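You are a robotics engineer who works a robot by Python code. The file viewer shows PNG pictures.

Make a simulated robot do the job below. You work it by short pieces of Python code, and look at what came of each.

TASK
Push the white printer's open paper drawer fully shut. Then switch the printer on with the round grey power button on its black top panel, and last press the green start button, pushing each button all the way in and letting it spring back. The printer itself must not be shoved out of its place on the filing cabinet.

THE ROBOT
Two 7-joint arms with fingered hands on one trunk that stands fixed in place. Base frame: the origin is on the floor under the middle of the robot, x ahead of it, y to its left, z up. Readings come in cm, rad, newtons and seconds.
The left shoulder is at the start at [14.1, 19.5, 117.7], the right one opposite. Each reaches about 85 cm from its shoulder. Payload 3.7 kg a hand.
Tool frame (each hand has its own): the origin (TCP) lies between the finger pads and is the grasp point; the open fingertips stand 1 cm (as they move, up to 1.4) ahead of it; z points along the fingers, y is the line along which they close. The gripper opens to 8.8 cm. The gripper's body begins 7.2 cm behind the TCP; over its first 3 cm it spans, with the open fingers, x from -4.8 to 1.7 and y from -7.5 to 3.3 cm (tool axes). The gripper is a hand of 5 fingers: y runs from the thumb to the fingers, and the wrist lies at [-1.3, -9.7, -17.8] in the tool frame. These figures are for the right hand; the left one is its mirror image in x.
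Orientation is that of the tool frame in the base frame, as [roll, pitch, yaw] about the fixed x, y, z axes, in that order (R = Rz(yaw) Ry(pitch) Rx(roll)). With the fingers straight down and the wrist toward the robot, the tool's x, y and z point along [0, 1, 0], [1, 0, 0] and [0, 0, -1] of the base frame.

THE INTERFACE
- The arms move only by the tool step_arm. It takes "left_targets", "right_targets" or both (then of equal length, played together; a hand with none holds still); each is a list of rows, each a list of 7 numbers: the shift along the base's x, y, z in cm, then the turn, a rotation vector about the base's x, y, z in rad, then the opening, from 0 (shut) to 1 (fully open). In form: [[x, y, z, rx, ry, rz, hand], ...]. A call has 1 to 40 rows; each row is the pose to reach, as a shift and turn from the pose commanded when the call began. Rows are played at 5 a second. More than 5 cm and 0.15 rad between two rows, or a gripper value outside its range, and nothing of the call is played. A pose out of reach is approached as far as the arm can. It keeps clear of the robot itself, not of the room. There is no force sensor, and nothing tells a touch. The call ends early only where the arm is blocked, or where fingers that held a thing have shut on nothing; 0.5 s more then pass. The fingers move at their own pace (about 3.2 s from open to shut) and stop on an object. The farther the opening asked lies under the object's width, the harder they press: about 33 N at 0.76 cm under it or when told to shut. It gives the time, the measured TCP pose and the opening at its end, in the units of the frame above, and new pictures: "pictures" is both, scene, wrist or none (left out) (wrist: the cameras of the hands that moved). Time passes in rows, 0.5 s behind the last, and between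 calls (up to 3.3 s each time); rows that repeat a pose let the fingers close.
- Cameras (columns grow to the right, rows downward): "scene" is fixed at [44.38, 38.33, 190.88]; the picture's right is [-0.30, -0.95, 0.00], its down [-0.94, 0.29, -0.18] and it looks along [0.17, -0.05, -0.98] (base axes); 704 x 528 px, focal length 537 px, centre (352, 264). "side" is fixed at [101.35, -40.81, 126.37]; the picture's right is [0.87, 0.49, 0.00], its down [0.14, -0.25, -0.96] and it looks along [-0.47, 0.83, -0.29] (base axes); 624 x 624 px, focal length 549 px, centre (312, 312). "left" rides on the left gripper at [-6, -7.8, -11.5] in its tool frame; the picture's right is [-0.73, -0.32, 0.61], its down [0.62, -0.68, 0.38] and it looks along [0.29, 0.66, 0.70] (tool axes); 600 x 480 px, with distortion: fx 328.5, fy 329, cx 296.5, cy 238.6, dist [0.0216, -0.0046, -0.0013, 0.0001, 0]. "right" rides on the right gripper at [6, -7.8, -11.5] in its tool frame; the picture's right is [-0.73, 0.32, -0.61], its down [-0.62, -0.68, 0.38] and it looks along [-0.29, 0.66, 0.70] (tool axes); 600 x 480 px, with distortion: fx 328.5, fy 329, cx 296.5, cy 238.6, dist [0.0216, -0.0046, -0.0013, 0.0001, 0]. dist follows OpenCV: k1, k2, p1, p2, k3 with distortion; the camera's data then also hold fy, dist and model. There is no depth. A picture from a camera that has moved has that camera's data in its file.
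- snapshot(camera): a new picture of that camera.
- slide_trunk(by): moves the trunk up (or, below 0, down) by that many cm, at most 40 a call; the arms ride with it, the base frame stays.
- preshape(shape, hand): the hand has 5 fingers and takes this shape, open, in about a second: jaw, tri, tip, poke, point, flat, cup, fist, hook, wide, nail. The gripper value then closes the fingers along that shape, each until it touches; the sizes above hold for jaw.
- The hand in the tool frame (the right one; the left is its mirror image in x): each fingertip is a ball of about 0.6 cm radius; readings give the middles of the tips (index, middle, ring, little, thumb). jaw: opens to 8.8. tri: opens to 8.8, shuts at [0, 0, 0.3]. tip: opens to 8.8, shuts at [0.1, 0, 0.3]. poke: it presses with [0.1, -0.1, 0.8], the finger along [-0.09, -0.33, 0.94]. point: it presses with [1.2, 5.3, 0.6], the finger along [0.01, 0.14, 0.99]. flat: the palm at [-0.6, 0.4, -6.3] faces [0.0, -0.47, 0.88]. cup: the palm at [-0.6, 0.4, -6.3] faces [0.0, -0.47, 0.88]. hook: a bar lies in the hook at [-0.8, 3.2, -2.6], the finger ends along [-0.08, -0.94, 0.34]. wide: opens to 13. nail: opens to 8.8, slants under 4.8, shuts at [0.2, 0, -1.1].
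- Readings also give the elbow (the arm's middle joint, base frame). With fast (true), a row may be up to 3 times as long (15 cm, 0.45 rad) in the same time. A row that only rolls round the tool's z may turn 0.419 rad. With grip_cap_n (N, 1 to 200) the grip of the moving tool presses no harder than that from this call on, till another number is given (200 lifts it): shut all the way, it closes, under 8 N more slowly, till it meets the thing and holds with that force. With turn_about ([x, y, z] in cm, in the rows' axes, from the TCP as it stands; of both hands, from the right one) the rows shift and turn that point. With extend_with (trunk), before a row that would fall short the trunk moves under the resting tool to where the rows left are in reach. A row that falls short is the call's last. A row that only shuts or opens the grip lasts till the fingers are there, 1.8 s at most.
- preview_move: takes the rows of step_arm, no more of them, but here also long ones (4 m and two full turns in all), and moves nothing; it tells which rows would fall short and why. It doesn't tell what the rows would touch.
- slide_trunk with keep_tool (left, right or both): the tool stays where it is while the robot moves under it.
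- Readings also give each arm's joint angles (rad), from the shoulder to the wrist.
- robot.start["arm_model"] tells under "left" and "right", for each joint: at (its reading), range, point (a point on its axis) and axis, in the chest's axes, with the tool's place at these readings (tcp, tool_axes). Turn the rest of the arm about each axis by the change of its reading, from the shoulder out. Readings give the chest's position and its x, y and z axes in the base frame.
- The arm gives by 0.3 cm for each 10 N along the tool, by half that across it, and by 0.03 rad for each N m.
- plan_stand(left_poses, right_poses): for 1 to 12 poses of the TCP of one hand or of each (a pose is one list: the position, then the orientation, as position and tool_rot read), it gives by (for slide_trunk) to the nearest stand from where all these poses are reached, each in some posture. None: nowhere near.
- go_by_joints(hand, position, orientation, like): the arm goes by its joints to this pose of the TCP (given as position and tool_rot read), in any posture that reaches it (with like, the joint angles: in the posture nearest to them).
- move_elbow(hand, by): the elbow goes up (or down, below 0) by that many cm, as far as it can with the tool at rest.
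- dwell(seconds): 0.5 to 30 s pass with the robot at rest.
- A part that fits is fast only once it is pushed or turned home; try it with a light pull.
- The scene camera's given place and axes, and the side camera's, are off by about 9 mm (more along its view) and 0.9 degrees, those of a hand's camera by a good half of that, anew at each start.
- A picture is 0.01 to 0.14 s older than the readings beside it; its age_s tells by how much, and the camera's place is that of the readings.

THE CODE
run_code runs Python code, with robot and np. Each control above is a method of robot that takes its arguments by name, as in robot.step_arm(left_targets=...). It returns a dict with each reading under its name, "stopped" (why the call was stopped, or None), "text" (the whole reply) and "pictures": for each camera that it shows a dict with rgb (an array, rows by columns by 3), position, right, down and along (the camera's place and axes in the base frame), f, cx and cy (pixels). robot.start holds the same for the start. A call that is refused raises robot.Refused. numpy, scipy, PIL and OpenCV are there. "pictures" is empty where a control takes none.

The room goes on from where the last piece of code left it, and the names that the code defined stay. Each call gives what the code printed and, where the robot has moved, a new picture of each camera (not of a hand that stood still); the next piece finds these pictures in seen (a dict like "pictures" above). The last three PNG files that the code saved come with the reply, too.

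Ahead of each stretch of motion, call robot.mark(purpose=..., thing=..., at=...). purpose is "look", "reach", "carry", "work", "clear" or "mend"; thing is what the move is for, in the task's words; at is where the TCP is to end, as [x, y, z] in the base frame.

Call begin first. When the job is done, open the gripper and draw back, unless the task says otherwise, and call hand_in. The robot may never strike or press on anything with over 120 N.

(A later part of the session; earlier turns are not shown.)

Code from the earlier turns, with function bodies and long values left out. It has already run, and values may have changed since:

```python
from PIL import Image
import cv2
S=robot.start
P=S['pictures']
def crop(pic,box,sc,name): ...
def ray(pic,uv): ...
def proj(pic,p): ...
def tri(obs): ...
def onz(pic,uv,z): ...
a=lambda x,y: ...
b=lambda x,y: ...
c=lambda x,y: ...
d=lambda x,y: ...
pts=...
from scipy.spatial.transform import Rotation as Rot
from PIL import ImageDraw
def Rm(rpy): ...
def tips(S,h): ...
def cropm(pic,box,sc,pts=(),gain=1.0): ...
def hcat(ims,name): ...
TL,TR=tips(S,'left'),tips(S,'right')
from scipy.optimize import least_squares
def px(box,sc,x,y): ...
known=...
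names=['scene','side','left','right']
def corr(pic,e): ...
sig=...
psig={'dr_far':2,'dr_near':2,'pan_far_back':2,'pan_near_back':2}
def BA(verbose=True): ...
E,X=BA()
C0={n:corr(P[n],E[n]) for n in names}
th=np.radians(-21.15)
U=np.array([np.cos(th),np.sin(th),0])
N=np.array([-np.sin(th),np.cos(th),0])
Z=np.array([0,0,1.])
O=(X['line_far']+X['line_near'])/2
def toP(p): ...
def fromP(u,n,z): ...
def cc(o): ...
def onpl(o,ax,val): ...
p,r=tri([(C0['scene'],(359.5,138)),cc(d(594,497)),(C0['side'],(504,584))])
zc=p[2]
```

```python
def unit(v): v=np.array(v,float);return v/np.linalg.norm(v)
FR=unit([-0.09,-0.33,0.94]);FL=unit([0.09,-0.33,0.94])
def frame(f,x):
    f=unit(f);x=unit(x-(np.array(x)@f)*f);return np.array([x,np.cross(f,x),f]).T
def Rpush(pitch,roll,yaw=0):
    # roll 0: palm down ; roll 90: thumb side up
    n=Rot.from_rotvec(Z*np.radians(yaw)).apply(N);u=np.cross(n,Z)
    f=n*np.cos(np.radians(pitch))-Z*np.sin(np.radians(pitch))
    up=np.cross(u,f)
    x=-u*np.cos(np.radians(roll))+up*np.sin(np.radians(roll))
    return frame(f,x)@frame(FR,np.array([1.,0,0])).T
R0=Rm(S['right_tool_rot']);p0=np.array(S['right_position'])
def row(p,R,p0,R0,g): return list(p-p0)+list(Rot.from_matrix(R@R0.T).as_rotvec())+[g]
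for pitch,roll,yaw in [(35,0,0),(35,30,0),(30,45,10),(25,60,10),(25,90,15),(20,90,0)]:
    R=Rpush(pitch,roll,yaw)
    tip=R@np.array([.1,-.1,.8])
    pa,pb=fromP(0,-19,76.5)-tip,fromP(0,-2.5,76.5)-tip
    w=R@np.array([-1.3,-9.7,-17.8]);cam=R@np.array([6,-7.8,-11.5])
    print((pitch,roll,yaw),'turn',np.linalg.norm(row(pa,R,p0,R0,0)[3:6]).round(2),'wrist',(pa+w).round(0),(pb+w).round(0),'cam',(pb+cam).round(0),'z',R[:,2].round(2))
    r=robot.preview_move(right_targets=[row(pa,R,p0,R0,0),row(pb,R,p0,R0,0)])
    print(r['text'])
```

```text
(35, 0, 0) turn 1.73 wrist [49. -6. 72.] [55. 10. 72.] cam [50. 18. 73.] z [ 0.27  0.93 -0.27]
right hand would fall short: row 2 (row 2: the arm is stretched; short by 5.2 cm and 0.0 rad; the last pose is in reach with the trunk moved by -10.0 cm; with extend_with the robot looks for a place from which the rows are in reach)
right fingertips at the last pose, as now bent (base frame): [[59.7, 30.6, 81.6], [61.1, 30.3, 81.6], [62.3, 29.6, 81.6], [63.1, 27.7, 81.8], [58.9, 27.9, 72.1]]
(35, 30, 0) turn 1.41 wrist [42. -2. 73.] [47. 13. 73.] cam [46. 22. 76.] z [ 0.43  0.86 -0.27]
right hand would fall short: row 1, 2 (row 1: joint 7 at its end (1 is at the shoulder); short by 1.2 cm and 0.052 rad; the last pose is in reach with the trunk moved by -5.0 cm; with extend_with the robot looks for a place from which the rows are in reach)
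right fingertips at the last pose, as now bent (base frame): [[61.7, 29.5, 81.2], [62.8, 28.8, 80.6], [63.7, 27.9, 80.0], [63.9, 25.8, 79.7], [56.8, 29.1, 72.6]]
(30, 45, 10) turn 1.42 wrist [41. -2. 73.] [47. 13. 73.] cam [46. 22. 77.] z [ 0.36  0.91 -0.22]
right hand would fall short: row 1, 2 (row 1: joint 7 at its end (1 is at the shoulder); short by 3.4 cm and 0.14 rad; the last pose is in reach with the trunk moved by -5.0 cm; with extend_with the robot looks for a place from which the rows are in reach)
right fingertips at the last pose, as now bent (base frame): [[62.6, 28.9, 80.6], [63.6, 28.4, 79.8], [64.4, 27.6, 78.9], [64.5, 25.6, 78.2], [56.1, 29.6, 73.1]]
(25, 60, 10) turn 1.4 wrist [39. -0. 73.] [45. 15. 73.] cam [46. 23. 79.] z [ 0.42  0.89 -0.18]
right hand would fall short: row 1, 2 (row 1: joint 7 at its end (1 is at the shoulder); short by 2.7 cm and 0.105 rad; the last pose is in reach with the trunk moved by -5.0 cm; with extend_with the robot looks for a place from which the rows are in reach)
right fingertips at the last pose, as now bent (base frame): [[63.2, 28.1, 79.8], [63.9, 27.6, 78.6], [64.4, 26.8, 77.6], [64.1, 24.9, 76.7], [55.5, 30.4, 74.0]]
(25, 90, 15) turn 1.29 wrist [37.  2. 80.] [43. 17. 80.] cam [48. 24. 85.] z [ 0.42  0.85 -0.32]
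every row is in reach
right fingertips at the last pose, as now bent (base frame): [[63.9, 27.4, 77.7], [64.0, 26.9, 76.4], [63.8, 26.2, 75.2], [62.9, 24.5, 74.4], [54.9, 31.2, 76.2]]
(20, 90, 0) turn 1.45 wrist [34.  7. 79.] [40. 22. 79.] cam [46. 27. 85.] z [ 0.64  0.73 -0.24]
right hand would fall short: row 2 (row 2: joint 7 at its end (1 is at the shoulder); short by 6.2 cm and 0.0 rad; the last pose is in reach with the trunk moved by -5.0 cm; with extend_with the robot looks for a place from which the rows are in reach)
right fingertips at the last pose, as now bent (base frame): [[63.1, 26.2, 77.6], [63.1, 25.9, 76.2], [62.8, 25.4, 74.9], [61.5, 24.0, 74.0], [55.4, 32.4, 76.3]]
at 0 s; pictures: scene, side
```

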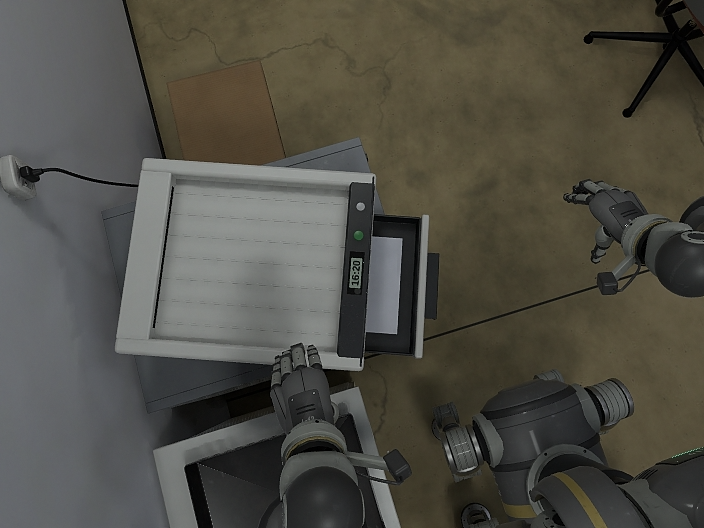

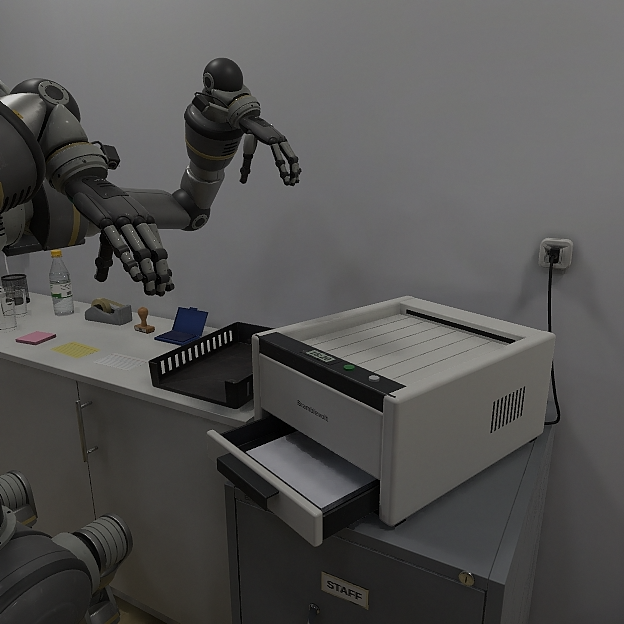

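```python
AM=S['arm_model']
def FK(h,q,St):
    m=AM[h];R=np.eye(3);t=np.zeros(3);pts_=[];axs=[]
    for i in range(7):
        a_=np.array(m['axis'][i]);p=np.array(m['point'][i])
        pts_.append(R@p+t);axs.append(R@a_)
        Ri=Rot.from_rotvec(unit(a_)*(q[i]-m['at'][i])).as_matrix()
        t=t+R@(p-Ri@p);R=R@Ri
    Cx=np.array(St['chest axes']).T;cp=np.array(St['chest position'])
    return Cx@(R@np.array(m['tcp'])+t)+cp, Cx@R@np.array(m['tool_axes']).T, np.array(pts_)@Cx.T+cp, np.array(axs)@Cx.T
print(FK('right',S['right_joint angles'],S)[:3])
def track(h,q,poses,St):
    q=np.array(q,float);out=[]
    for p,R in poses:
        for it in range(25):
            pc,Rc,pp,ax=FK(h,q,St)
            e=np.r_[(p-pc)/30,Rot.from_matrix(R@Rc.T).as_rotvec()]
            if np.linalg.norm(e)<1e-3:break
            J=np.vstack([np.cross(ax,pc-pp).T/30,ax.T])
            q+=J.T@np.linalg.solve(J@J.T+1e-3*np.eye(6),e)
        out.append((q.copy(),pp[3],np.linalg.norm(e)))
    return out
def interp(pa,Ra,pb,Rb,n):
    rv=Rot.from_matrix(Rb@Ra.T).as_rotvec()
    return [(pa+(pb-pa)*s,Rot.from_rotvec(rv*s).as_matrix()@Ra) for s in np.linspace(0,1,n+1)[1:]]
for pitch,roll,yaw in [(25,90,15),(20,90,20),(20,100,20),(15,110,20),(25,90,25),(30,80,25),(35,70,20),(50,20,10),(10,120,15)]:
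    R=Rpush(pitch,roll,yaw)
    tip=R@np.array([.1,-.1,.8])
    pa,pb=fromP(0,-19,76.5)-tip,fromP(0,-2.0,76.5)-tip
    ps=interp(p0,R0,pa,R,14)+interp(pa,R,pb,R,5)
    o=track('right',S['right_joint angles'],ps,S)
    print((pitch,roll,yaw),'N in tool',(R.T@N).round(2),'ang to finger',np.degrees(np.arccos(FR@R.T@N)).round(0))
    for i in (13,18):print('   ',o[i][0].round(2),o[i][1].round(0),round(o[i][2],3))
    print('   ',robot.preview_move(right_targets=[row(p,R_,p0,R0,0) for p,R_ in ps])['text'].split('\n')[0])
```

```text
(array([ 54.10497033,   0.91675702, 112.3479369 ]), array([[ 1.57747158e-03,  1.00005174e+00, -2.96828667e-04],
       [ 9.99998792e-01, -1.57757567e-03, -4.53842064e-04],
       [-4.54287839e-04, -2.96159645e-04, -1.00005272e+00]]), array([[ 14.0696    , -12.6308    , 117.6494    ],
       [ 14.0668    , -19.6308    , 117.6494    ],
       [ 23.46562379, -22.95355302, 117.06198733],
       [ 46.36203005, -28.19067055, 117.01063884],
       [ 47.74359177, -19.06329261, 121.53018143],
       [ 44.41446897,  -0.32375338, 130.13927427],
       [ 47.73113061,  -0.32965467, 125.74596679]]))
(25, 90, 15) N in tool [ 0.33 -0.06  0.94] ang to finger 29.0
    [ 0.7   0.29 -1.36  1.59 -1.01 -0.81  2.89] [ 27. -26.  88.] 0.0
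    [ 0.86 -0.26 -1.36  0.87 -1.1  -0.72  3.07] [31. -8. 91.] 0.0
    every row is in reach
(20, 90, 20) N in tool [0.24 0.02 0.97] ang to finger 28.0
    [ 0.54  0.25 -1.12  1.55 -1.21 -0.51  2.95] [ 23. -25.  86.] 0.0
    [ 0.78 -0.26 -1.17  0.84 -1.44 -0.51  3.25] [29. -8. 90.] 0.001
    right hand would fall short: row 19 (row 19: joint 7 at its end (1 is at the shoulder); short by 3.5 cm and 0.0 rad; another posture of the arm reaches the last pose; with extend_with the robot looks for a place from which the rows are in reach)
(20, 100, 20) N in tool [ 0.29 -0.04  0.95] ang to finger 28.0
    [ 0.63  0.29 -1.23  1.63 -0.83 -0.68  2.8 ] [ 25. -26.  87.] 0.0
    [ 0.81 -0.24 -1.22  0.94 -0.98 -0.59  2.96] [30. -9. 90.] 0.0
    every row is in reach
(15, 110, 20) N in tool [ 0.26 -0.08  0.96] ang to finger 25.0
    [ 0.63  0.28 -1.21  1.67 -0.64 -0.73  2.79] [ 25. -26.  87.] 0.0
    [ 0.81 -0.25 -1.19  0.99 -0.75 -0.62  2.9 ] [30. -9. 90.] 0.0
    every row is in reach
(25, 90, 25) N in tool [0.31 0.12 0.94] ang to finger 35.0
    [ 0.53  0.27 -1.06  1.59 -0.99 -0.4   2.65] [ 23. -26.  86.] 0.0
    [ 0.73 -0.26 -1.02  0.91 -1.38 -0.34  2.96] [28. -9. 90.] 0.001
    every row is in reach
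(30, 80, 25) N in tool [0.3  0.2  0.93] ang to finger 38.0
    [ 0.43  0.2  -0.89  1.55 -1.29 -0.18  2.65] [ 20. -24.  85.] 0.001
    [ 0.76 -0.25 -1.04  0.86 -1.77 -0.32  3.22] [29. -9. 90.] 0.001
    right hand would fall short: row 19 (row 19: joint 7 at its end (1 is at the shoulder); short by 2.5 cm and 0.0 rad; another posture of the arm reaches the last pose; with extend_with the robot looks for a place from which the rows are in reach)
(35, 70, 20) N in tool [0.32 0.21 0.92] ang to finger 40.0
    [ 0.55  0.27 -1.07  1.52 -1.56 -0.35  2.9 ] [ 23. -26.  86.] 0.0
    [ 0.83 -0.22 -1.22  0.82 -1.74 -0.45  3.2 ] [31. -9. 91.] 0.001
    right hand would fall short: row 19 (row 19: joint 7 at its end (1 is at the shoulder); short by 2.6 cm and 0.017 rad; another posture of the arm reaches the last pose; with extend_with the robot looks for a place from which the rows are in reach)
(50, 20, 10) N in tool [0.04 0.51 0.86] ang to finger 51.0
    [ 0.54  0.19 -0.78  1.35 -0.74  0.52  1.31] [ 24. -24.  86.] 0.001
    [ 0.86 -0.36 -0.63  0.51 -0.7   0.68  0.99] [32. -6. 93.] 0.0
    every row is in reach
(10, 120, 15) N in tool [ 0.19 -0.19  0.96] ang to finger 18.0
    [ 0.65  0.26 -1.23  1.7  -0.51 -0.86  2.89] [ 26. -25.  87.] 0.0
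    [ 0.83 -0.27 -1.22  1.   -0.59 -0.74  2.99] [30. -8. 91.] 0.0
    every row is in reach
at 0 s; pictures: scene, side
```

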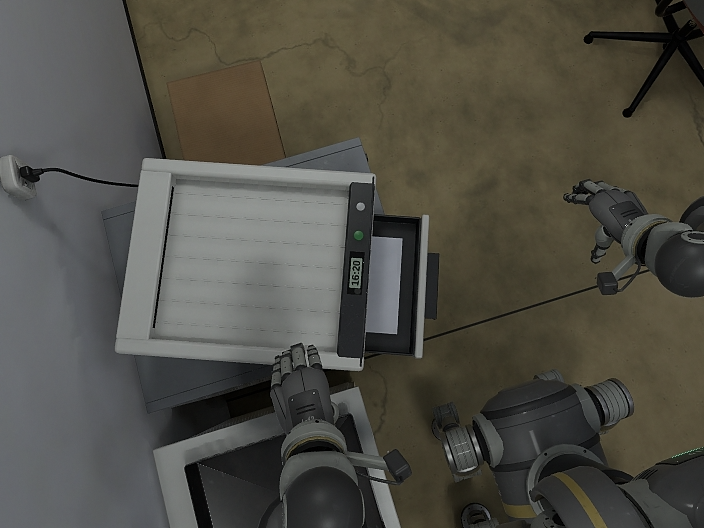

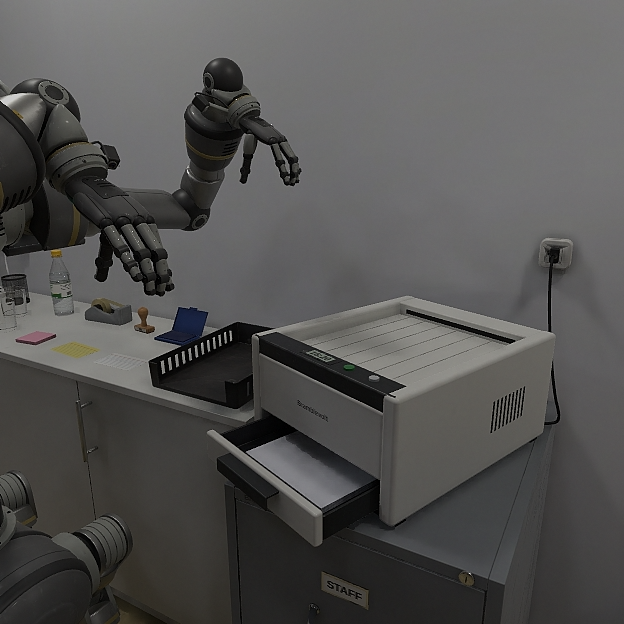

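```python
rng=np.array(AM['right']['range'])
resu=[]
for pitch in (10,20,30):
  for roll in (95,110,125,140):
    for yaw in (10,20,30):
        R=Rpush(pitch,roll,yaw)
        tip=R@np.array([.1,-.1,.8])
        pa,pb=fromP(0,-19,76.5)-tip,fromP(0,-2.0,76.5)-tip
        ps=interp(p0,R0,pa,R,12)+interp(pa,R,pb,R,4)
        o=track('right',S['right_joint angles'],ps,S)
        Q=np.array([x[0] for x in o])
        print((pitch,roll,yaw),'fang',np.degrees(np.arccos(FR@R.T@N)).round(0),(R.T@N).round(2),'turn',np.linalg.norm(row(pa,R,p0,R0,0)[3:6]).round(2),'q7max',Q[:,6].max().round(2),Q[-1].round(2))
pL0=np.array(S['left_position']);RL0=Rm(S['left_tool_rot'])
for tilt in (0,10,19):
  for yaw in (0,-15):
    R=Rot.from_rotvec([0,0,np.radians(yaw)]).as_matrix()@Rot.from_rotvec([0,-np.radians(tilt),0]).as_matrix()@RL0
    tip=R@np.array([-.1,-.1,.8])
    ps=interp(pL0,RL0,X['grey']-tip,R,10)+interp(X['grey']-tip,R,X['green']-tip,R,2)
    o=track('left',S['left_joint angles'],ps,S)
    print(tilt,yaw,(R@FL).round(2),o[9][0].round(2),o[9][1].round(0),o[-1][0].round(2),o[-1][1].round(0))
```

```text
(10, 95, 10) fang 14.0 [ 0.1  -0.18  0.98] turn 1.56 q7max 3.55 [ 0.82 -0.36 -1.33  0.68 -1.35 -0.78  3.55]
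(10, 95, 20) fang 22.0 [ 0.11 -0.    0.99] turn 1.51 q7max 3.6 [ 0.73 -0.31 -1.05  0.77 -1.73 -0.47  3.6 ]
(10, 95, 30) fang 31.0 [0.12 0.17 0.98] turn 1.48 q7max 2.35 [ 0.58 -0.48 -0.35  0.78 -0.84  0.24  2.01]
(10, 110, 10) fang 14.0 [ 0.13 -0.23  0.96] turn 1.58 q7max 3.25 [ 0.82 -0.31 -1.29  0.88 -0.9  -0.79  3.25]
(10, 110, 20) fang 22.0 [ 0.19 -0.06  0.98] turn 1.5 q7max 3.0 [ 0.74 -0.27 -1.08  0.96 -0.92 -0.5   3.  ]
(10, 110, 30) fang 31.0 [0.23 0.1  0.97] turn 1.45 q7max 2.46 [ 0.7  -0.27 -0.89  0.97 -0.59 -0.25  2.46]
(10, 125, 10) fang 14.0 [ 0.15 -0.29  0.95] turn 1.63 q7max 3.07 [ 0.87 -0.29 -1.27  0.99 -0.49 -0.87  3.07]
(10, 125, 20) fang 22.0 [ 0.25 -0.14  0.96] turn 1.54 q7max 2.8 [ 0.84 -0.24 -1.17  1.05 -0.37 -0.69  2.8 ]
(10, 125, 30) fang 31.0 [0.33 0.01 0.94] turn 1.45 q7max 2.46 [ 0.85 -0.2  -1.11  1.05 -0.12 -0.55  2.46]
(10, 140, 10) fang 14.0 [ 0.15 -0.35  0.93] turn 1.71 q7max 2.96 [ 0.92 -0.3  -1.22  1.03 -0.14 -0.96  2.96]
(10, 140, 20) fang 22.0 [ 0.28 -0.23  0.93] turn 1.6 q7max 2.71 [ 0.92 -0.25 -1.17  1.06  0.   -0.85  2.71]
(10, 140, 30) fang 31.0 [ 0.4  -0.1   0.91] turn 1.5 q7max 2.44 [ 0.95 -0.22 -1.14  1.05  0.21 -0.76  2.42]
(20, 95, 10) fang 22.0 [ 0.27 -0.18  0.95] turn 1.39 q7max 3.19 [ 0.87 -0.31 -1.41  0.82 -1.02 -0.84  3.19]
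(20, 95, 20) fang 28.0 [ 0.27 -0.01  0.96] turn 1.34 q7max 3.08 [ 0.79 -0.25 -1.18  0.9  -1.2  -0.54  3.08]
(20, 95, 30) fang 36.0 [0.26 0.17 0.95] turn 1.31 q7max 2.42 [ 0.59 -0.39 -0.59  0.91 -1.13 -0.01  2.37]
(20, 110, 10) fang 22.0 [ 0.29 -0.27  0.92] turn 1.42 q7max 3.03 [ 0.91 -0.31 -1.4   0.93 -0.64 -0.93  3.03]
(20, 110, 20) fang 28.0 [ 0.34 -0.1   0.94] turn 1.34 q7max 2.83 [ 0.86 -0.24 -1.28  1.01 -0.62 -0.71  2.83]
(20, 110, 30) fang 36.0 [0.37 0.07 0.92] turn 1.28 q7max 2.5 [ 0.83 -0.21 -1.14  1.03 -0.48 -0.49  2.5 ]
(20, 125, 10) fang 22.0 [ 0.29 -0.36  0.88] turn 1.49 q7max 2.95 [ 0.96 -0.32 -1.36  0.97 -0.31 -1.03  2.95]
(20, 125, 20) fang 28.0 [ 0.38 -0.21  0.9 ] turn 1.39 q7max 2.73 [ 0.94 -0.25 -1.3   1.04 -0.24 -0.88  2.73]
(20, 125, 30) fang 36.0 [ 0.45 -0.06  0.89] turn 1.3 q7max 2.47 [ 0.94 -0.21 -1.23  1.07 -0.1  -0.74  2.47]
(20, 140, 10) fang 22.0 [ 0.26 -0.45  0.85] turn 1.59 q7max 2.9 [ 1.01 -0.36 -1.29  0.95 -0.03 -1.11  2.9 ]
(20, 140, 20) fang 28.0 [ 0.39 -0.33  0.86] turn 1.47 q7max 2.7 [ 1.01 -0.29 -1.26  1.01  0.05 -1.02  2.69]
(20, 140, 30) fang 36.0 [ 0.5  -0.2   0.84] turn 1.36 q7max 2.48 [ 1.02 -0.25 -1.23  1.03  0.19 -0.92  2.45]
(30, 95, 10) fang 31.0 [ 0.43 -0.17  0.89] turn 1.23 q7max 2.92 [ 0.94 -0.3  -1.49  0.9  -0.76 -0.94  2.92]
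(30, 95, 20) fang 36.0 [ 0.42 -0.    0.91] turn 1.18 q7max 2.78 [ 0.89 -0.22 -1.34  0.98 -0.83 -0.69  2.78]
(30, 95, 30) fang 41.0 [0.41 0.17 0.9 ] turn 1.14 q7max 2.48 [ 0.8  -0.21 -1.11  0.99 -0.8  -0.39  2.48]
(30, 110, 10) fang 31.0 [ 0.44 -0.3   0.84] turn 1.27 q7max 2.86 [ 0.99 -0.33 -1.48  0.93 -0.44 -1.05  2.86]
(30, 110, 20) fang 36.0 [ 0.48 -0.13  0.87] turn 1.19 q7max 2.69 [ 0.96 -0.25 -1.4   1.02 -0.43 -0.88  2.69]
(30, 110, 30) fang 41.0 [0.51 0.04 0.86] turn 1.12 q7max 2.45 [ 0.94 -0.2  -1.3   1.06 -0.35 -0.69  2.45]
(30, 125, 10) fang 31.0 [ 0.42 -0.43  0.8 ] turn 1.36 q7max 2.84 [ 1.04 -0.38 -1.42  0.9  -0.18 -1.15  2.84]
(30, 125, 20) fang 36.0 [ 0.51 -0.28  0.82] turn 1.25 q7max 2.66 [ 1.03 -0.3  -1.38  1.   -0.14 -1.03  2.66]
(30, 125, 30) fang 41.0 [ 0.57 -0.11  0.81] turn 1.15 q7max 2.45 [ 1.02 -0.24 -1.33  1.05 -0.05 -0.9   2.45]
(30, 140, 10) fang 31.0 [ 0.37 -0.55  0.75] turn 1.48 q7max 2.86 [ 1.09 -0.45 -1.34  0.82  0.06 -1.23  2.83]
(30, 140, 20) fang 36.0 [ 0.49 -0.42  0.77] turn 1.35 q7max 2.69 [ 1.09 -0.37 -1.33  0.91  0.11 -1.15  2.65]
(30, 140, 30) fang 41.0 [ 0.59 -0.28  0.76] turn 1.23 q7max 2.5 [ 1.09 -0.31 -1.3   0.96  0.19 -1.06  2.45]
0 0 [-0.33  0.09 -0.94] [-0.74  2.42  0.53  1.55  1.41 -0.45  0.98] [ 38.  40. 128.] [-0.62  2.28  0.45  1.75  1.21 -0.48  1.11] [ 34.  44. 129.]
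0 -15 [-0.3   0.17 -0.94] [-0.79  2.35  0.6   1.48  1.79 -0.39  0.32] [ 37.  42. 127.] [-0.63  2.25  0.45  1.69  1.62 -0.35  0.47] [ 33.  44. 128.]
10 0 [-0.16  0.09 -0.98] [-0.78  2.3   0.61  1.68  0.82 -0.48  1.42] [ 36.  43. 126.] [-0.69  2.12  0.57  1.86  0.72 -0.55  1.42] [ 31.  47. 126.]
10 -15 [-0.13  0.13 -0.98] [-0.75  2.29  0.54  1.6   1.2  -0.21  0.88] [ 36.  43. 127.] [-0.68  2.1   0.54  1.79  1.04 -0.3   0.9 ] [ 31.  47. 125.]
19 0 [-0.01  0.09 -1.  ] [-0.87  2.19  0.72  1.76  0.41 -0.56  1.68] [ 34.  45. 124.] [-0.79  2.02  0.67  1.94  0.35 -0.61  1.63] [ 29.  49. 123.]
19 -15 [ 0.02  0.09 -1.  ] [ 0.91  0.87 -0.45  1.67  0.88 -0.89  0.15] [ 29.  44. 101.] [ 0.73  1.03 -0.36  1.85  0.92 -0.84  0.22] [ 24.  47. 102.]
at 0 s; pictures: none, as the robot has not moved
```

```python
RP=Rpush(12,115,23)
TIPR=np.array([.1,-.1,.8]);TIPL=np.array([-.1,-.1,.8])
def tcpR(n,u=0,z=76.55): return fromP(u,n,z)-RP@TIPR
def bez(pa,pm,pb,Ra,Rb,n,rot_end=1.0):
    rv=Rot.from_matrix(Rb@Ra.T).as_rotvec();out=[]
    for t in np.linspace(0,1,n+1)[1:]:
        s=0.6*(3*t*t-2*t**3)+0.4*t
        out.append(((1-s)**2*pa+2*s*(1-s)*pm+s*s*pb,Rot.from_rotvec(rv*min(1,s/rot_end)).as_matrix()@Ra))
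    return out
pa=tcpR(-18.5)
ps=bez(p0,tcpR(-27,z=84),pa,R0,RP,17)
rows=[row(p,R_,p0,R0,1) for p,R_ in ps]
dd=np.diff(np.vstack([np.zeros(7),rows]),axis=0);print(np.linalg.norm(dd[:,:3],axis=1).max(),np.linalg.norm(dd[:,3:6],axis=1).max())
pv=robot.preview_move(right_targets=rows+[row(tcpR(n),RP,p0,R0,1) for n in (-15,-12,-9,-6,-3,-1.5)])['text'];print(pv)
if pv.startswith('every row'):
    robot.mark(purpose='reach',thing='paper drawer',at=pa.tolist())
    r=robot.preshape(shape='poke',hand='right');print(r['text'])
    r=robot.step_arm(right_targets=rows);print(r['text'])
    cmdR=(pa,RP);S1=r
```

```text
3.2503503320946696 0.11136168546492507
every row is in reach
right fingertips at the last pose, as now bent (base frame): [[64.2, 28.3, 75.4], [63.8, 28.2, 74.1], [63.1, 27.7, 72.9], [61.9, 26.2, 72.2], [55.5, 31.9, 78.4]]
time: 1.6
left_position: [43.32, 44.48, 120.92]
left_tool_rot: [-3.141, 0.0, 1.569]
left_opening: 8.74
left_shape: jaw
left_fingertips: [[-0.5, 4.88, 0.22], [0.85, 4.93, 0.32], [2.25, 5.06, -0.02], [3.6, 4.83, -1.62], [-0.02, -5.01, 0.09]]
left_joint angles: [0.49, 1.368, 0.766, 2.033, 1.534, -1.911, 0.337]
left_elbow: [16.72, 52.71, 113.48]
right_position: [54.04, 1.03, 112.32]
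right_tool_rot: [3.141, 0.0, 1.569]
right_opening: 0.0
right_shape: poke
right_fingertips: [[0.0, 1.35, 0.52], [-0.8, -0.32, -3.39], [-2.04, -0.69, -4.26], [-3.24, -0.62, -4.52], [2.89, 3.37, -2.63]]
right_joint angles: [1.819, 0.339, -1.098, 2.063, 1.028, -2.011, 1.438]
right_elbow: [46.58, -28.16, 117.09]
trunk travel left (down, up): [-19.8, 21.7]
chest position: [12.17, -0.13, 118.26]
chest axes: [[0.9523, 0.0, -0.3052], [0.0, 1.0, 0.0], [0.3052, 0.0, 0.9523]]
time: 5.5
left_position: [43.28, 44.48, 120.97]
left_tool_rot: [-3.141, 0.0, 1.569]
left_opening: 8.74
left_shape: jaw
left_fingertips: [[-0.5, 4.88, 0.22], [0.85, 4.93, 0.32], [2.25, 5.06, -0.02], [3.6, 4.83, -1.62], [-0.02, -5.01, 0.09]]
left_joint angles: [0.49, 1.368, 0.766, 2.033, 1.534, -1.911, 0.337]
left_elbow: [16.72, 52.71, 113.48]
right_position: [53.63, 14.02, 76.66]
right_tool_rot: [-2.205, -1.125, 0.267]
right_opening: 0.0
right_shape: poke
right_fingertips: [[0.11, 0.05, 0.34], [-0.77, -0.36, -3.91], [-2.09, -0.66, -4.56], [-3.11, -0.68, -5.24], [0.54, -0.31, -3.45]]
right_joint angles: [0.614, 0.271, -1.148, 1.669, -0.471, -0.658, 2.691]
right_elbow: [25.34, -25.74, 86.95]
right joints allow a turn about the tool's z of: [2.618, -0.524]
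trunk travel left (down, up): [-19.8, 21.7]
chest position: [12.13, -0.14, 118.28]
chest axes: [[0.9525, 0.0, -0.3046], [0.0, 1.0, 0.0001], [0.3046, -0.0001, 0.9525]]
at 6 s; pictures: scene, right, side
```

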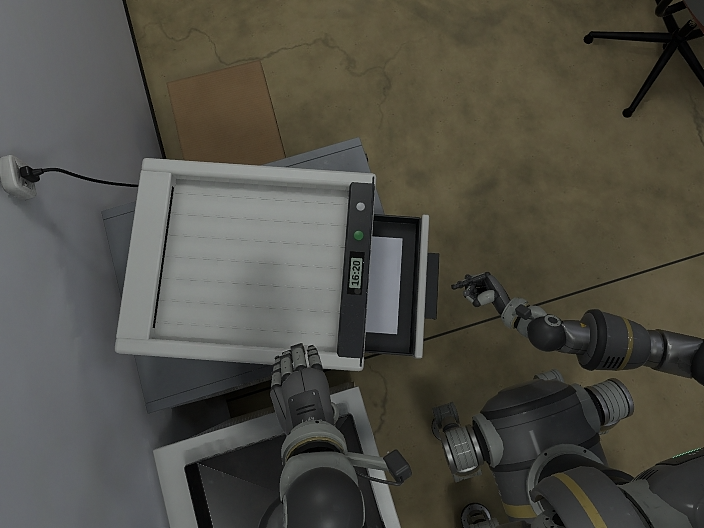

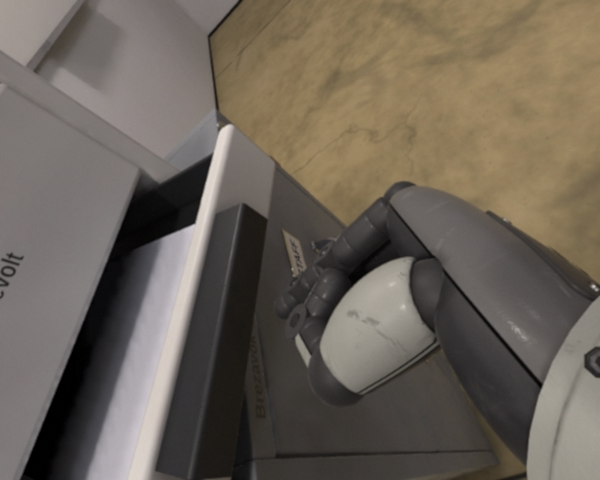

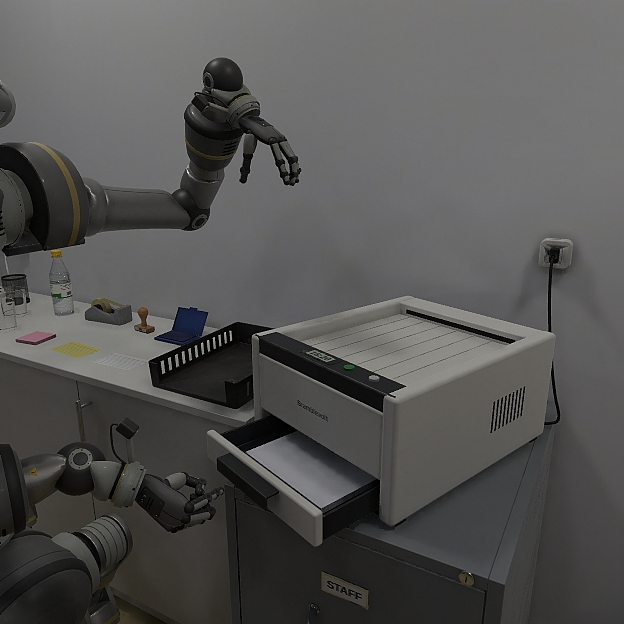

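```python
def grab():
    o={}
    for k,v in seen.items():
        v=dict(v);v['name']=k;o[k]=v
    return o
P1=grab();T1=tips(S1,'right');print(toP(T1[0]))
C1={k:corr(v,E[k]) for k,v in P1.items()}
hp=[fromP(u,-15.3,z) for u in (-7,7) for z in (75.55,77.5)]+[fromP(15.43,-.35,78.6),fromP(0,-15.3,76.55)]
hcat([cropm(C1['scene'],(410,240,510,330),7,[T1[0]]+hp,1.5),cropm(C1['side'],(170,445,280,535),7,[T1[0]]+hp,1.8)],'a.png')
hcat([cropm(C1['right'],(110,110,350,480),3,[T1[0]]+hp,1.6)],'b.png')
```

```text
[  0.16937449 -18.93254395  76.65501704]
at 6 s; pictures: a.png, b.png
```

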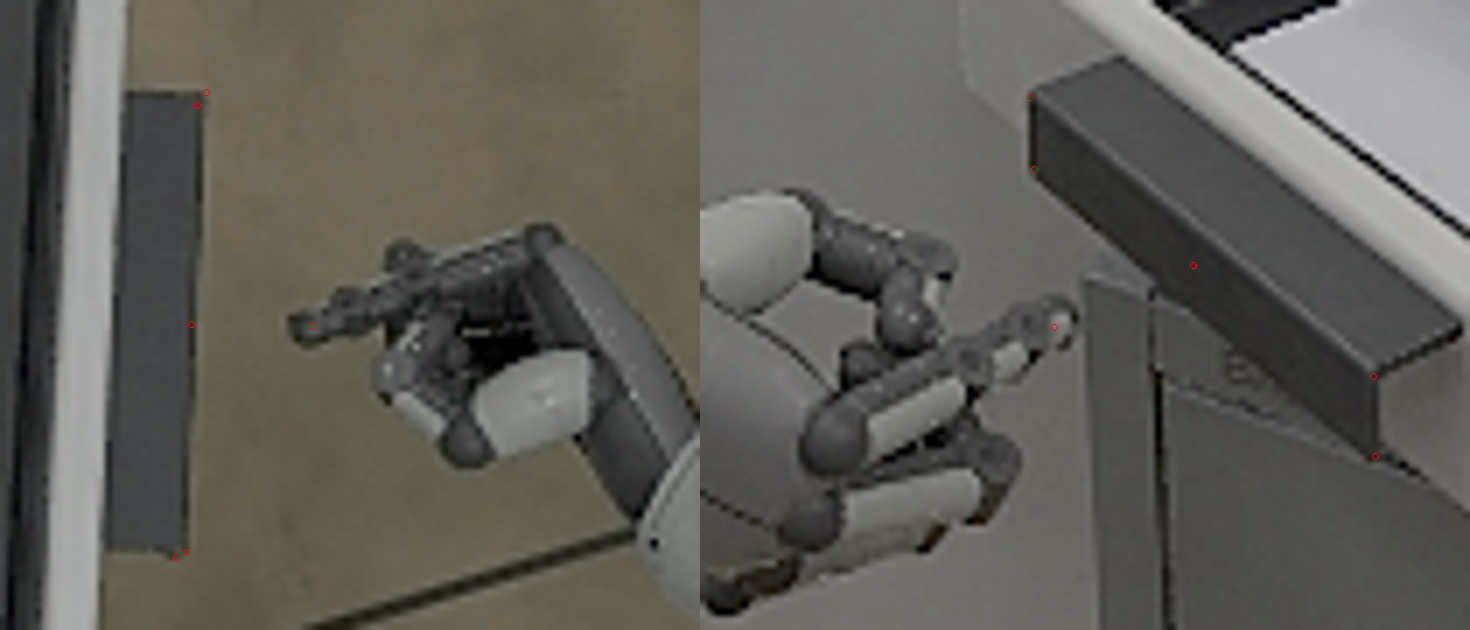

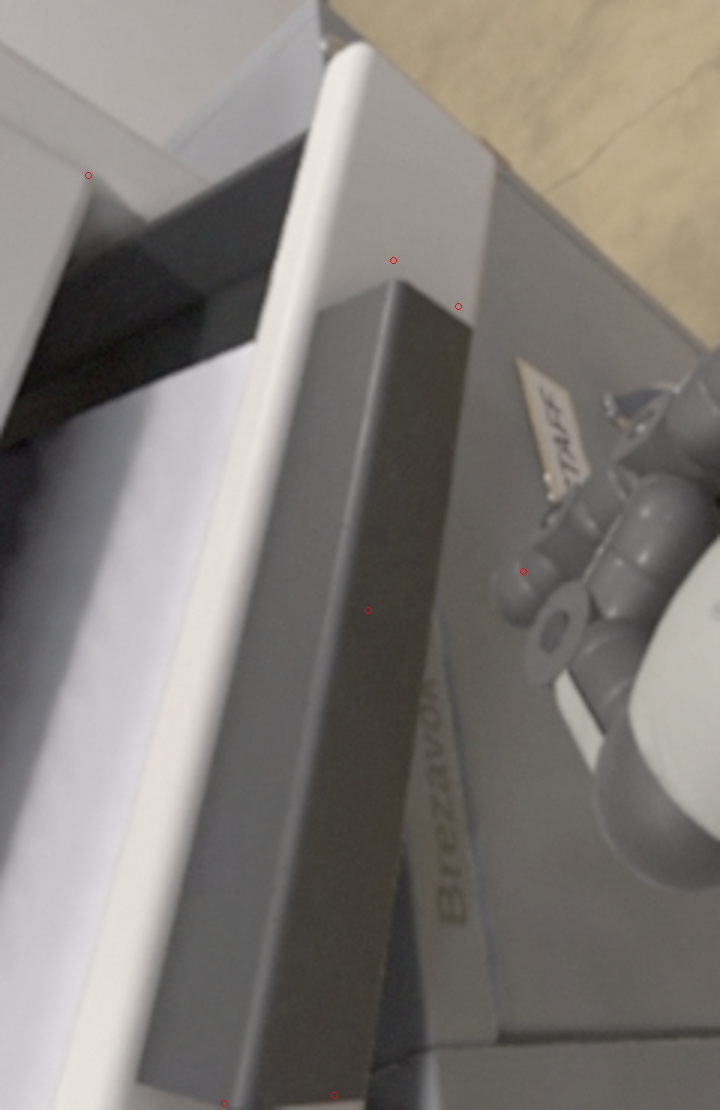

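```python
e1=lambda x,y:(P1['right'],px((110,110),3,x,y))
pts['h_far'].append(e1(398,279))
pts['h_far_b']=[b(305,802),e1(472,327)]
pts['open_far']=[b(757,680),d(230,551),e1(90,178)]
known+= [(P1['scene'],px((410,240),7,307,327),T1[0],.7),(P1['side'],px((170,445),7,353,322),T1[0],.7),(P1['right'],px((110,110),3,527,587),T1[0],3)]
E,X=BA(False)
for k in ('h_far','h_near','h_far_b','open_far','grey','green','line_far','line_near'):print(k,toP(X[k]).round(2))
zh=(X['h_far'][2]+X['h_far_b'][2])/2;print(zh)
if abs(zh-76.55)<.4:
    ns=[-17.3,-16.2,-15.3,-14.4,-13.3,-12.1,-10.9,-9.7,-8.5,-7.3,-6.2,-5.2,-4.4,-3.8,-3.4]
    zc_=zh-0.1
    robot.mark(purpose='work',thing='paper drawer',at=tcpR(ns[-1],z=zc_).tolist())
    r=robot.step_arm(right_targets=[row(tcpR(n,z=zc_),RP,*cmdR,1) for n in ns]);print(r['text'])
    cmdR=(tcpR(ns[-1],z=zc_),RP);S2=r
    print(toP(tips(r,'right')[0]),toP(r['right_position']),toP(cmdR[0]))
```

```text
h_far [  6.86 -15.17  77.26]
h_near [ -7.09 -15.3   77.36]
h_far_b [  6.79 -15.26  75.11]
open_far [15.41 -0.28 78.53]
grey [11.46  2.07 93.27]
green [ 5.93  2.06 93.26]
line_far [1.757e+01 8.000e-02 9.285e+01]
line_near [-1.764e+01  3.000e-02  9.280e+01]
76.18176535852729
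time: 9.0
left_position: [43.31, 44.45, 120.94]
left_tool_rot: [-3.141, 0.0, 1.569]
left_opening: 8.74
left_shape: jaw
left_fingertips: [[-0.5, 4.88, 0.22], [0.85, 4.93, 0.32], [2.25, 5.06, -0.02], [3.6, 4.83, -1.62], [-0.02, -5.01, 0.09]]
left_joint angles: [0.489, 1.367, 0.764, 2.033, 1.532, -1.909, 0.337]
left_elbow: [16.72, 52.71, 113.48]
right_position: [59.15, 27.88, 76.34]
right_tool_rot: [-2.208, -1.125, 0.267]
right_opening: 0.0
right_shape: poke
right_fingertips: [[0.17, -0.06, 0.13], [-0.77, -0.36, -3.91], [-2.09, -0.66, -4.56], [-3.11, -0.68, -5.24], [0.54, -0.31, -3.45]]
right_joint angles: [0.862, -0.148, -1.286, 1.082, -0.555, -0.614, 2.93]
right_elbow: [31.84, -11.8, 90.61]
right joints allow a turn about the tool's z of: [2.094, -0.175]
trunk travel left (down, up): [-19.8, 21.7]
chest position: [12.12, -0.16, 118.31]
chest axes: [[0.9527, 0.0001, -0.3039], [0.0, 1.0, 0.0003], [0.3039, -0.0003, 0.9527]]
[ 0.2450256  -4.19680865 76.48083059] [ 0.24821375 -4.36872893 76.34      ] [ 0.09450319 -4.20284369 76.16245709]
at 9 s; pictures: scene, right, side
```

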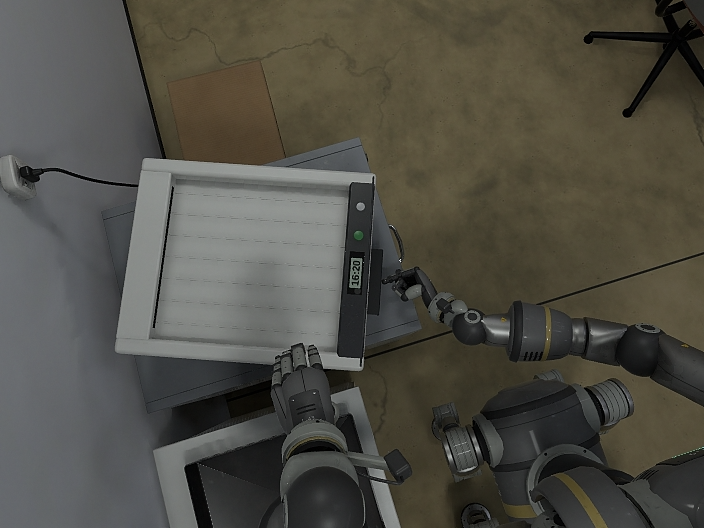

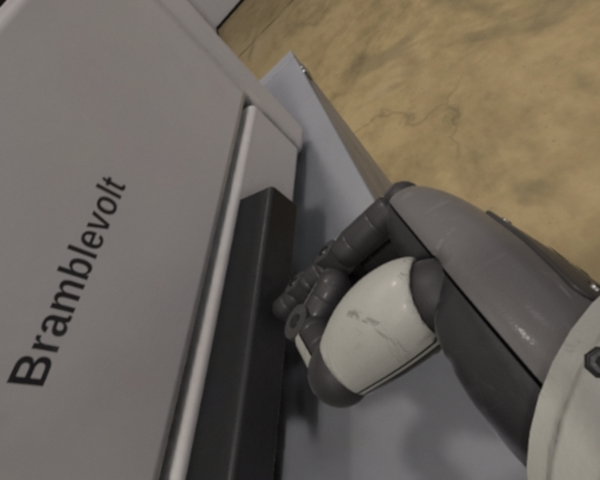

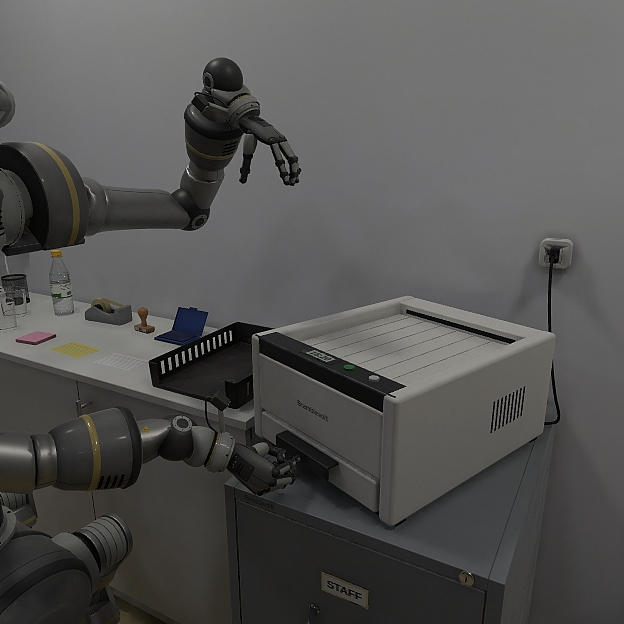

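```python
P2=grab();C2={k:corr(v,E[k]) for k,v in P2.items()}
def shift(A,B,box):
    g=lambda im:cv2.cvtColor(im['rgb'],cv2.COLOR_RGB2GRAY).astype(np.float32)[box[1]:box[3],box[0]:box[2]]
    w=np.eye(2,3,dtype=np.float32)
    cc_,w=cv2.findTransformECC(g(A),g(B),w,cv2.MOTION_TRANSLATION)
    return w[:,2].round(2),round(cc_,3)
def moved(Pn):
    print('printer shift px',shift(P['scene'],Pn['scene'],(150,165,200,260)),shift(P['side'],Pn['side'],(470,370,540,440)))
moved(P2)
def hpts(n):return [fromP(u,n,z) for u in (-7.09,6.86) for z in (75.15,77.28)]
hcat([cropm(C2['side'],(250,400,400,530),8,hpts(-3.6),1.8)],'a.png')
hcat([cropm(C2['right'],(140,70,340,400),4,hpts(-3.6),1.6),cropm(C2['scene'],(350,200,410,360),8,hpts(-3.6),1.5)],'b.png')
```

```text
printer shift px (array([-0.01,  0.05], dtype=float32), 0.999) (array([-0.  ,  0.05], dtype=float32), 0.996)
at 9 s; pictures: a.png, b.png
```

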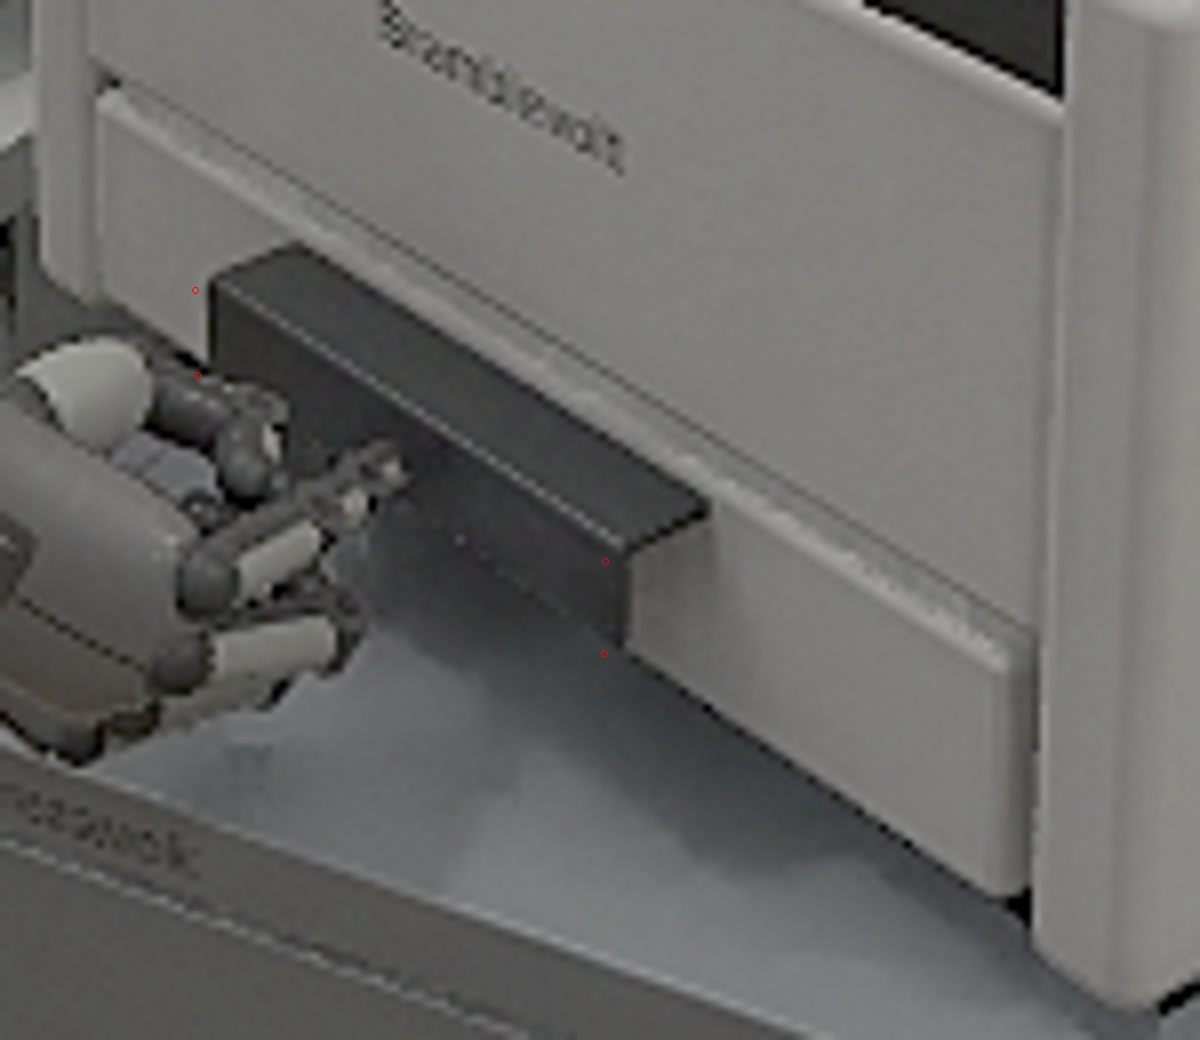

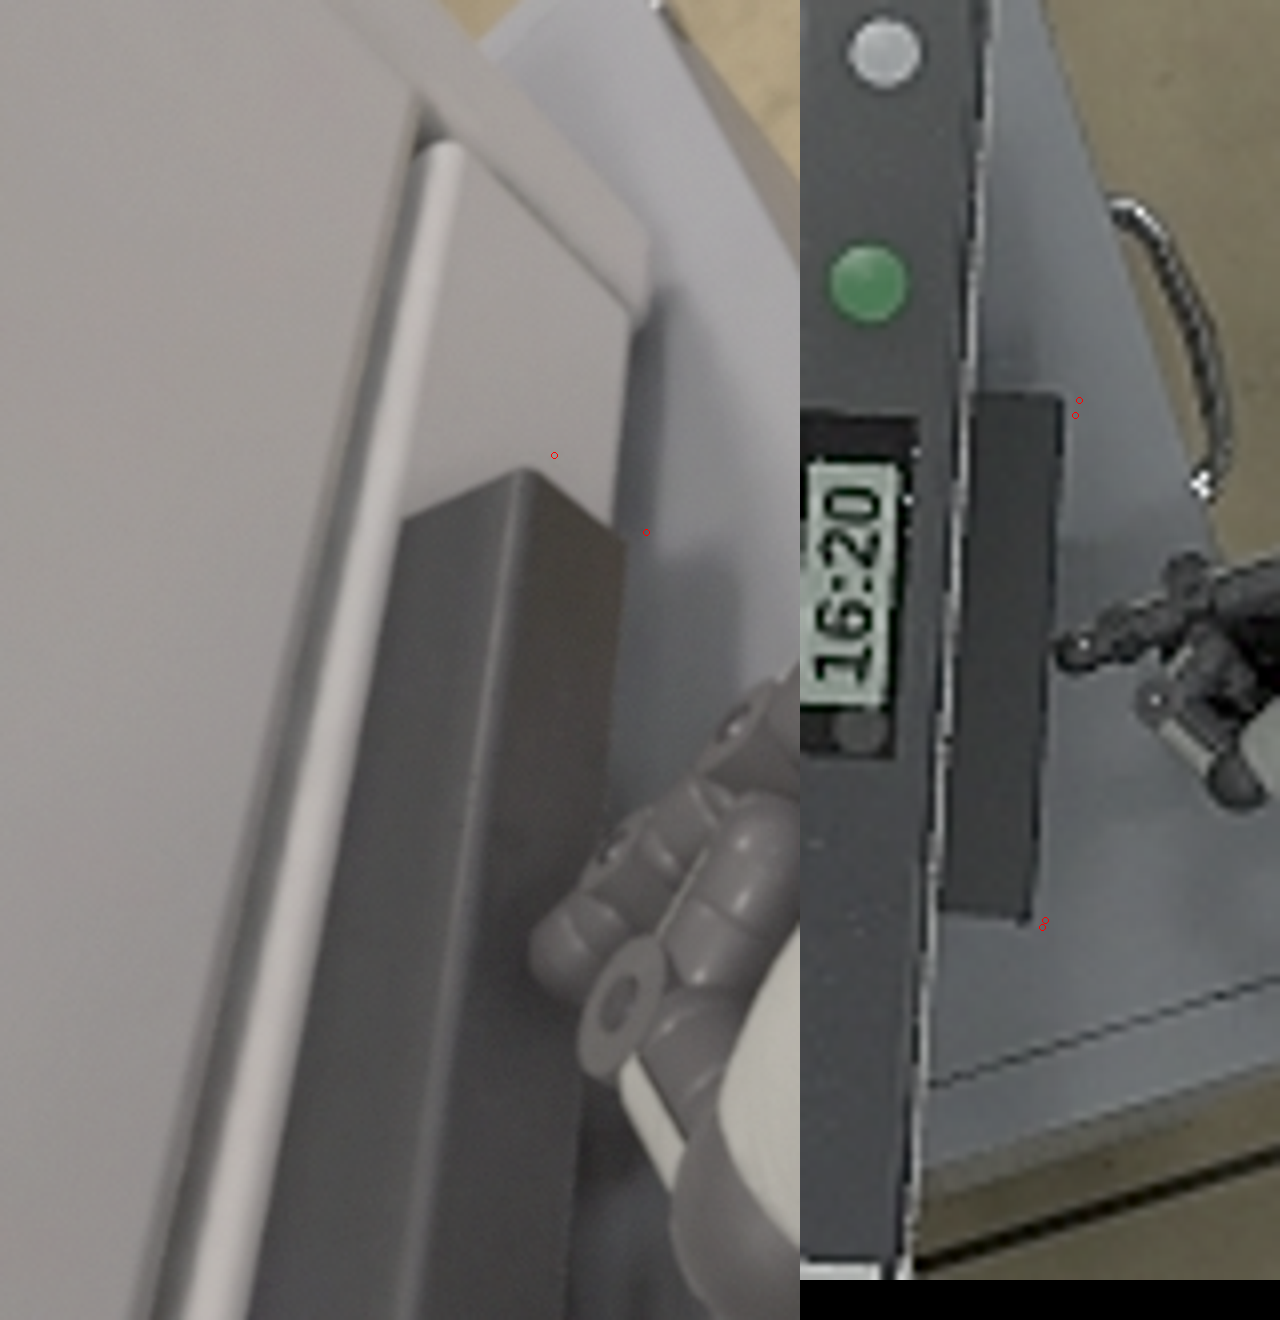

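```python
print('handle now',onpl((C2['side'],px((250,400),8,627,551)),2,77.28),onpl((C2['right'],px((140,70),4,523,468)),2,77.28),'root',onpl((C2['right'],px((140,70),4,402,520)),2,77.28),'open',onpl((C2['right'],px((140,70),4,417,97)),2,78.53))
ns=[-3.1,-2.8,-2.55]
robot.mark(purpose='work',thing='paper drawer',at=tcpR(ns[-1],z=zc_).tolist())
r=robot.step_arm(right_targets=[row(tcpR(n,z=zc_),RP,*cmdR,1) for n in ns]);print(r['stopped'],r['right_fingertips'][0],r['right_joint angles'])
cmdR=(tcpR(ns[-1],z=zc_),RP);S3=r
print(toP(tips(r,'right')[0]),toP(r['right_position']),toP(cmdR[0]))
P3={}
for k in ('scene','side','right'):
    P3[k]=dict(robot.snapshot(camera=k)['pictures'][k]);P3[k]['name']=k
C3={k:corr(v,E[k]) for k,v in P3.items()}
moved(P3)
print('handle shift',shift(P2['side'],P3['side'],(315,455,345,485)))
hcat([cropm(C3['side'],(250,400,400,530),8,hpts(-2.8),1.8)],'a.png')
hcat([cropm(C3['right'],(140,70,340,400),4,hpts(-2.8),1.6),cropm(C3['scene'],(350,200,410,360),8,hpts(-2.8),1.5)],'b.png')
```

```text
handle now [ 6.87 -3.03 77.28] [ 6.89 -3.02 77.28] root [ 6.92 -0.55 77.28] open [15.33 -0.29 78.53]
None [0.3, -0.44, 0.07] [0.904, -0.148, -1.349, 1.059, -0.539, -0.635, 2.997]
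[ 0.14725268 -3.93686411 76.54483552] [ 0.45734123 -4.10554515 76.14      ] [ 0.09450319 -3.35284369 76.16245709]
printer shift px (array([-0.01,  0.05], dtype=float32), 0.999) (array([-0.  ,  0.06], dtype=float32), 0.997)
handle shift (array([-0.  ,  0.03], dtype=float32), 1.0)
at 10 s; pictures: scene, side, a.png, b.png
```

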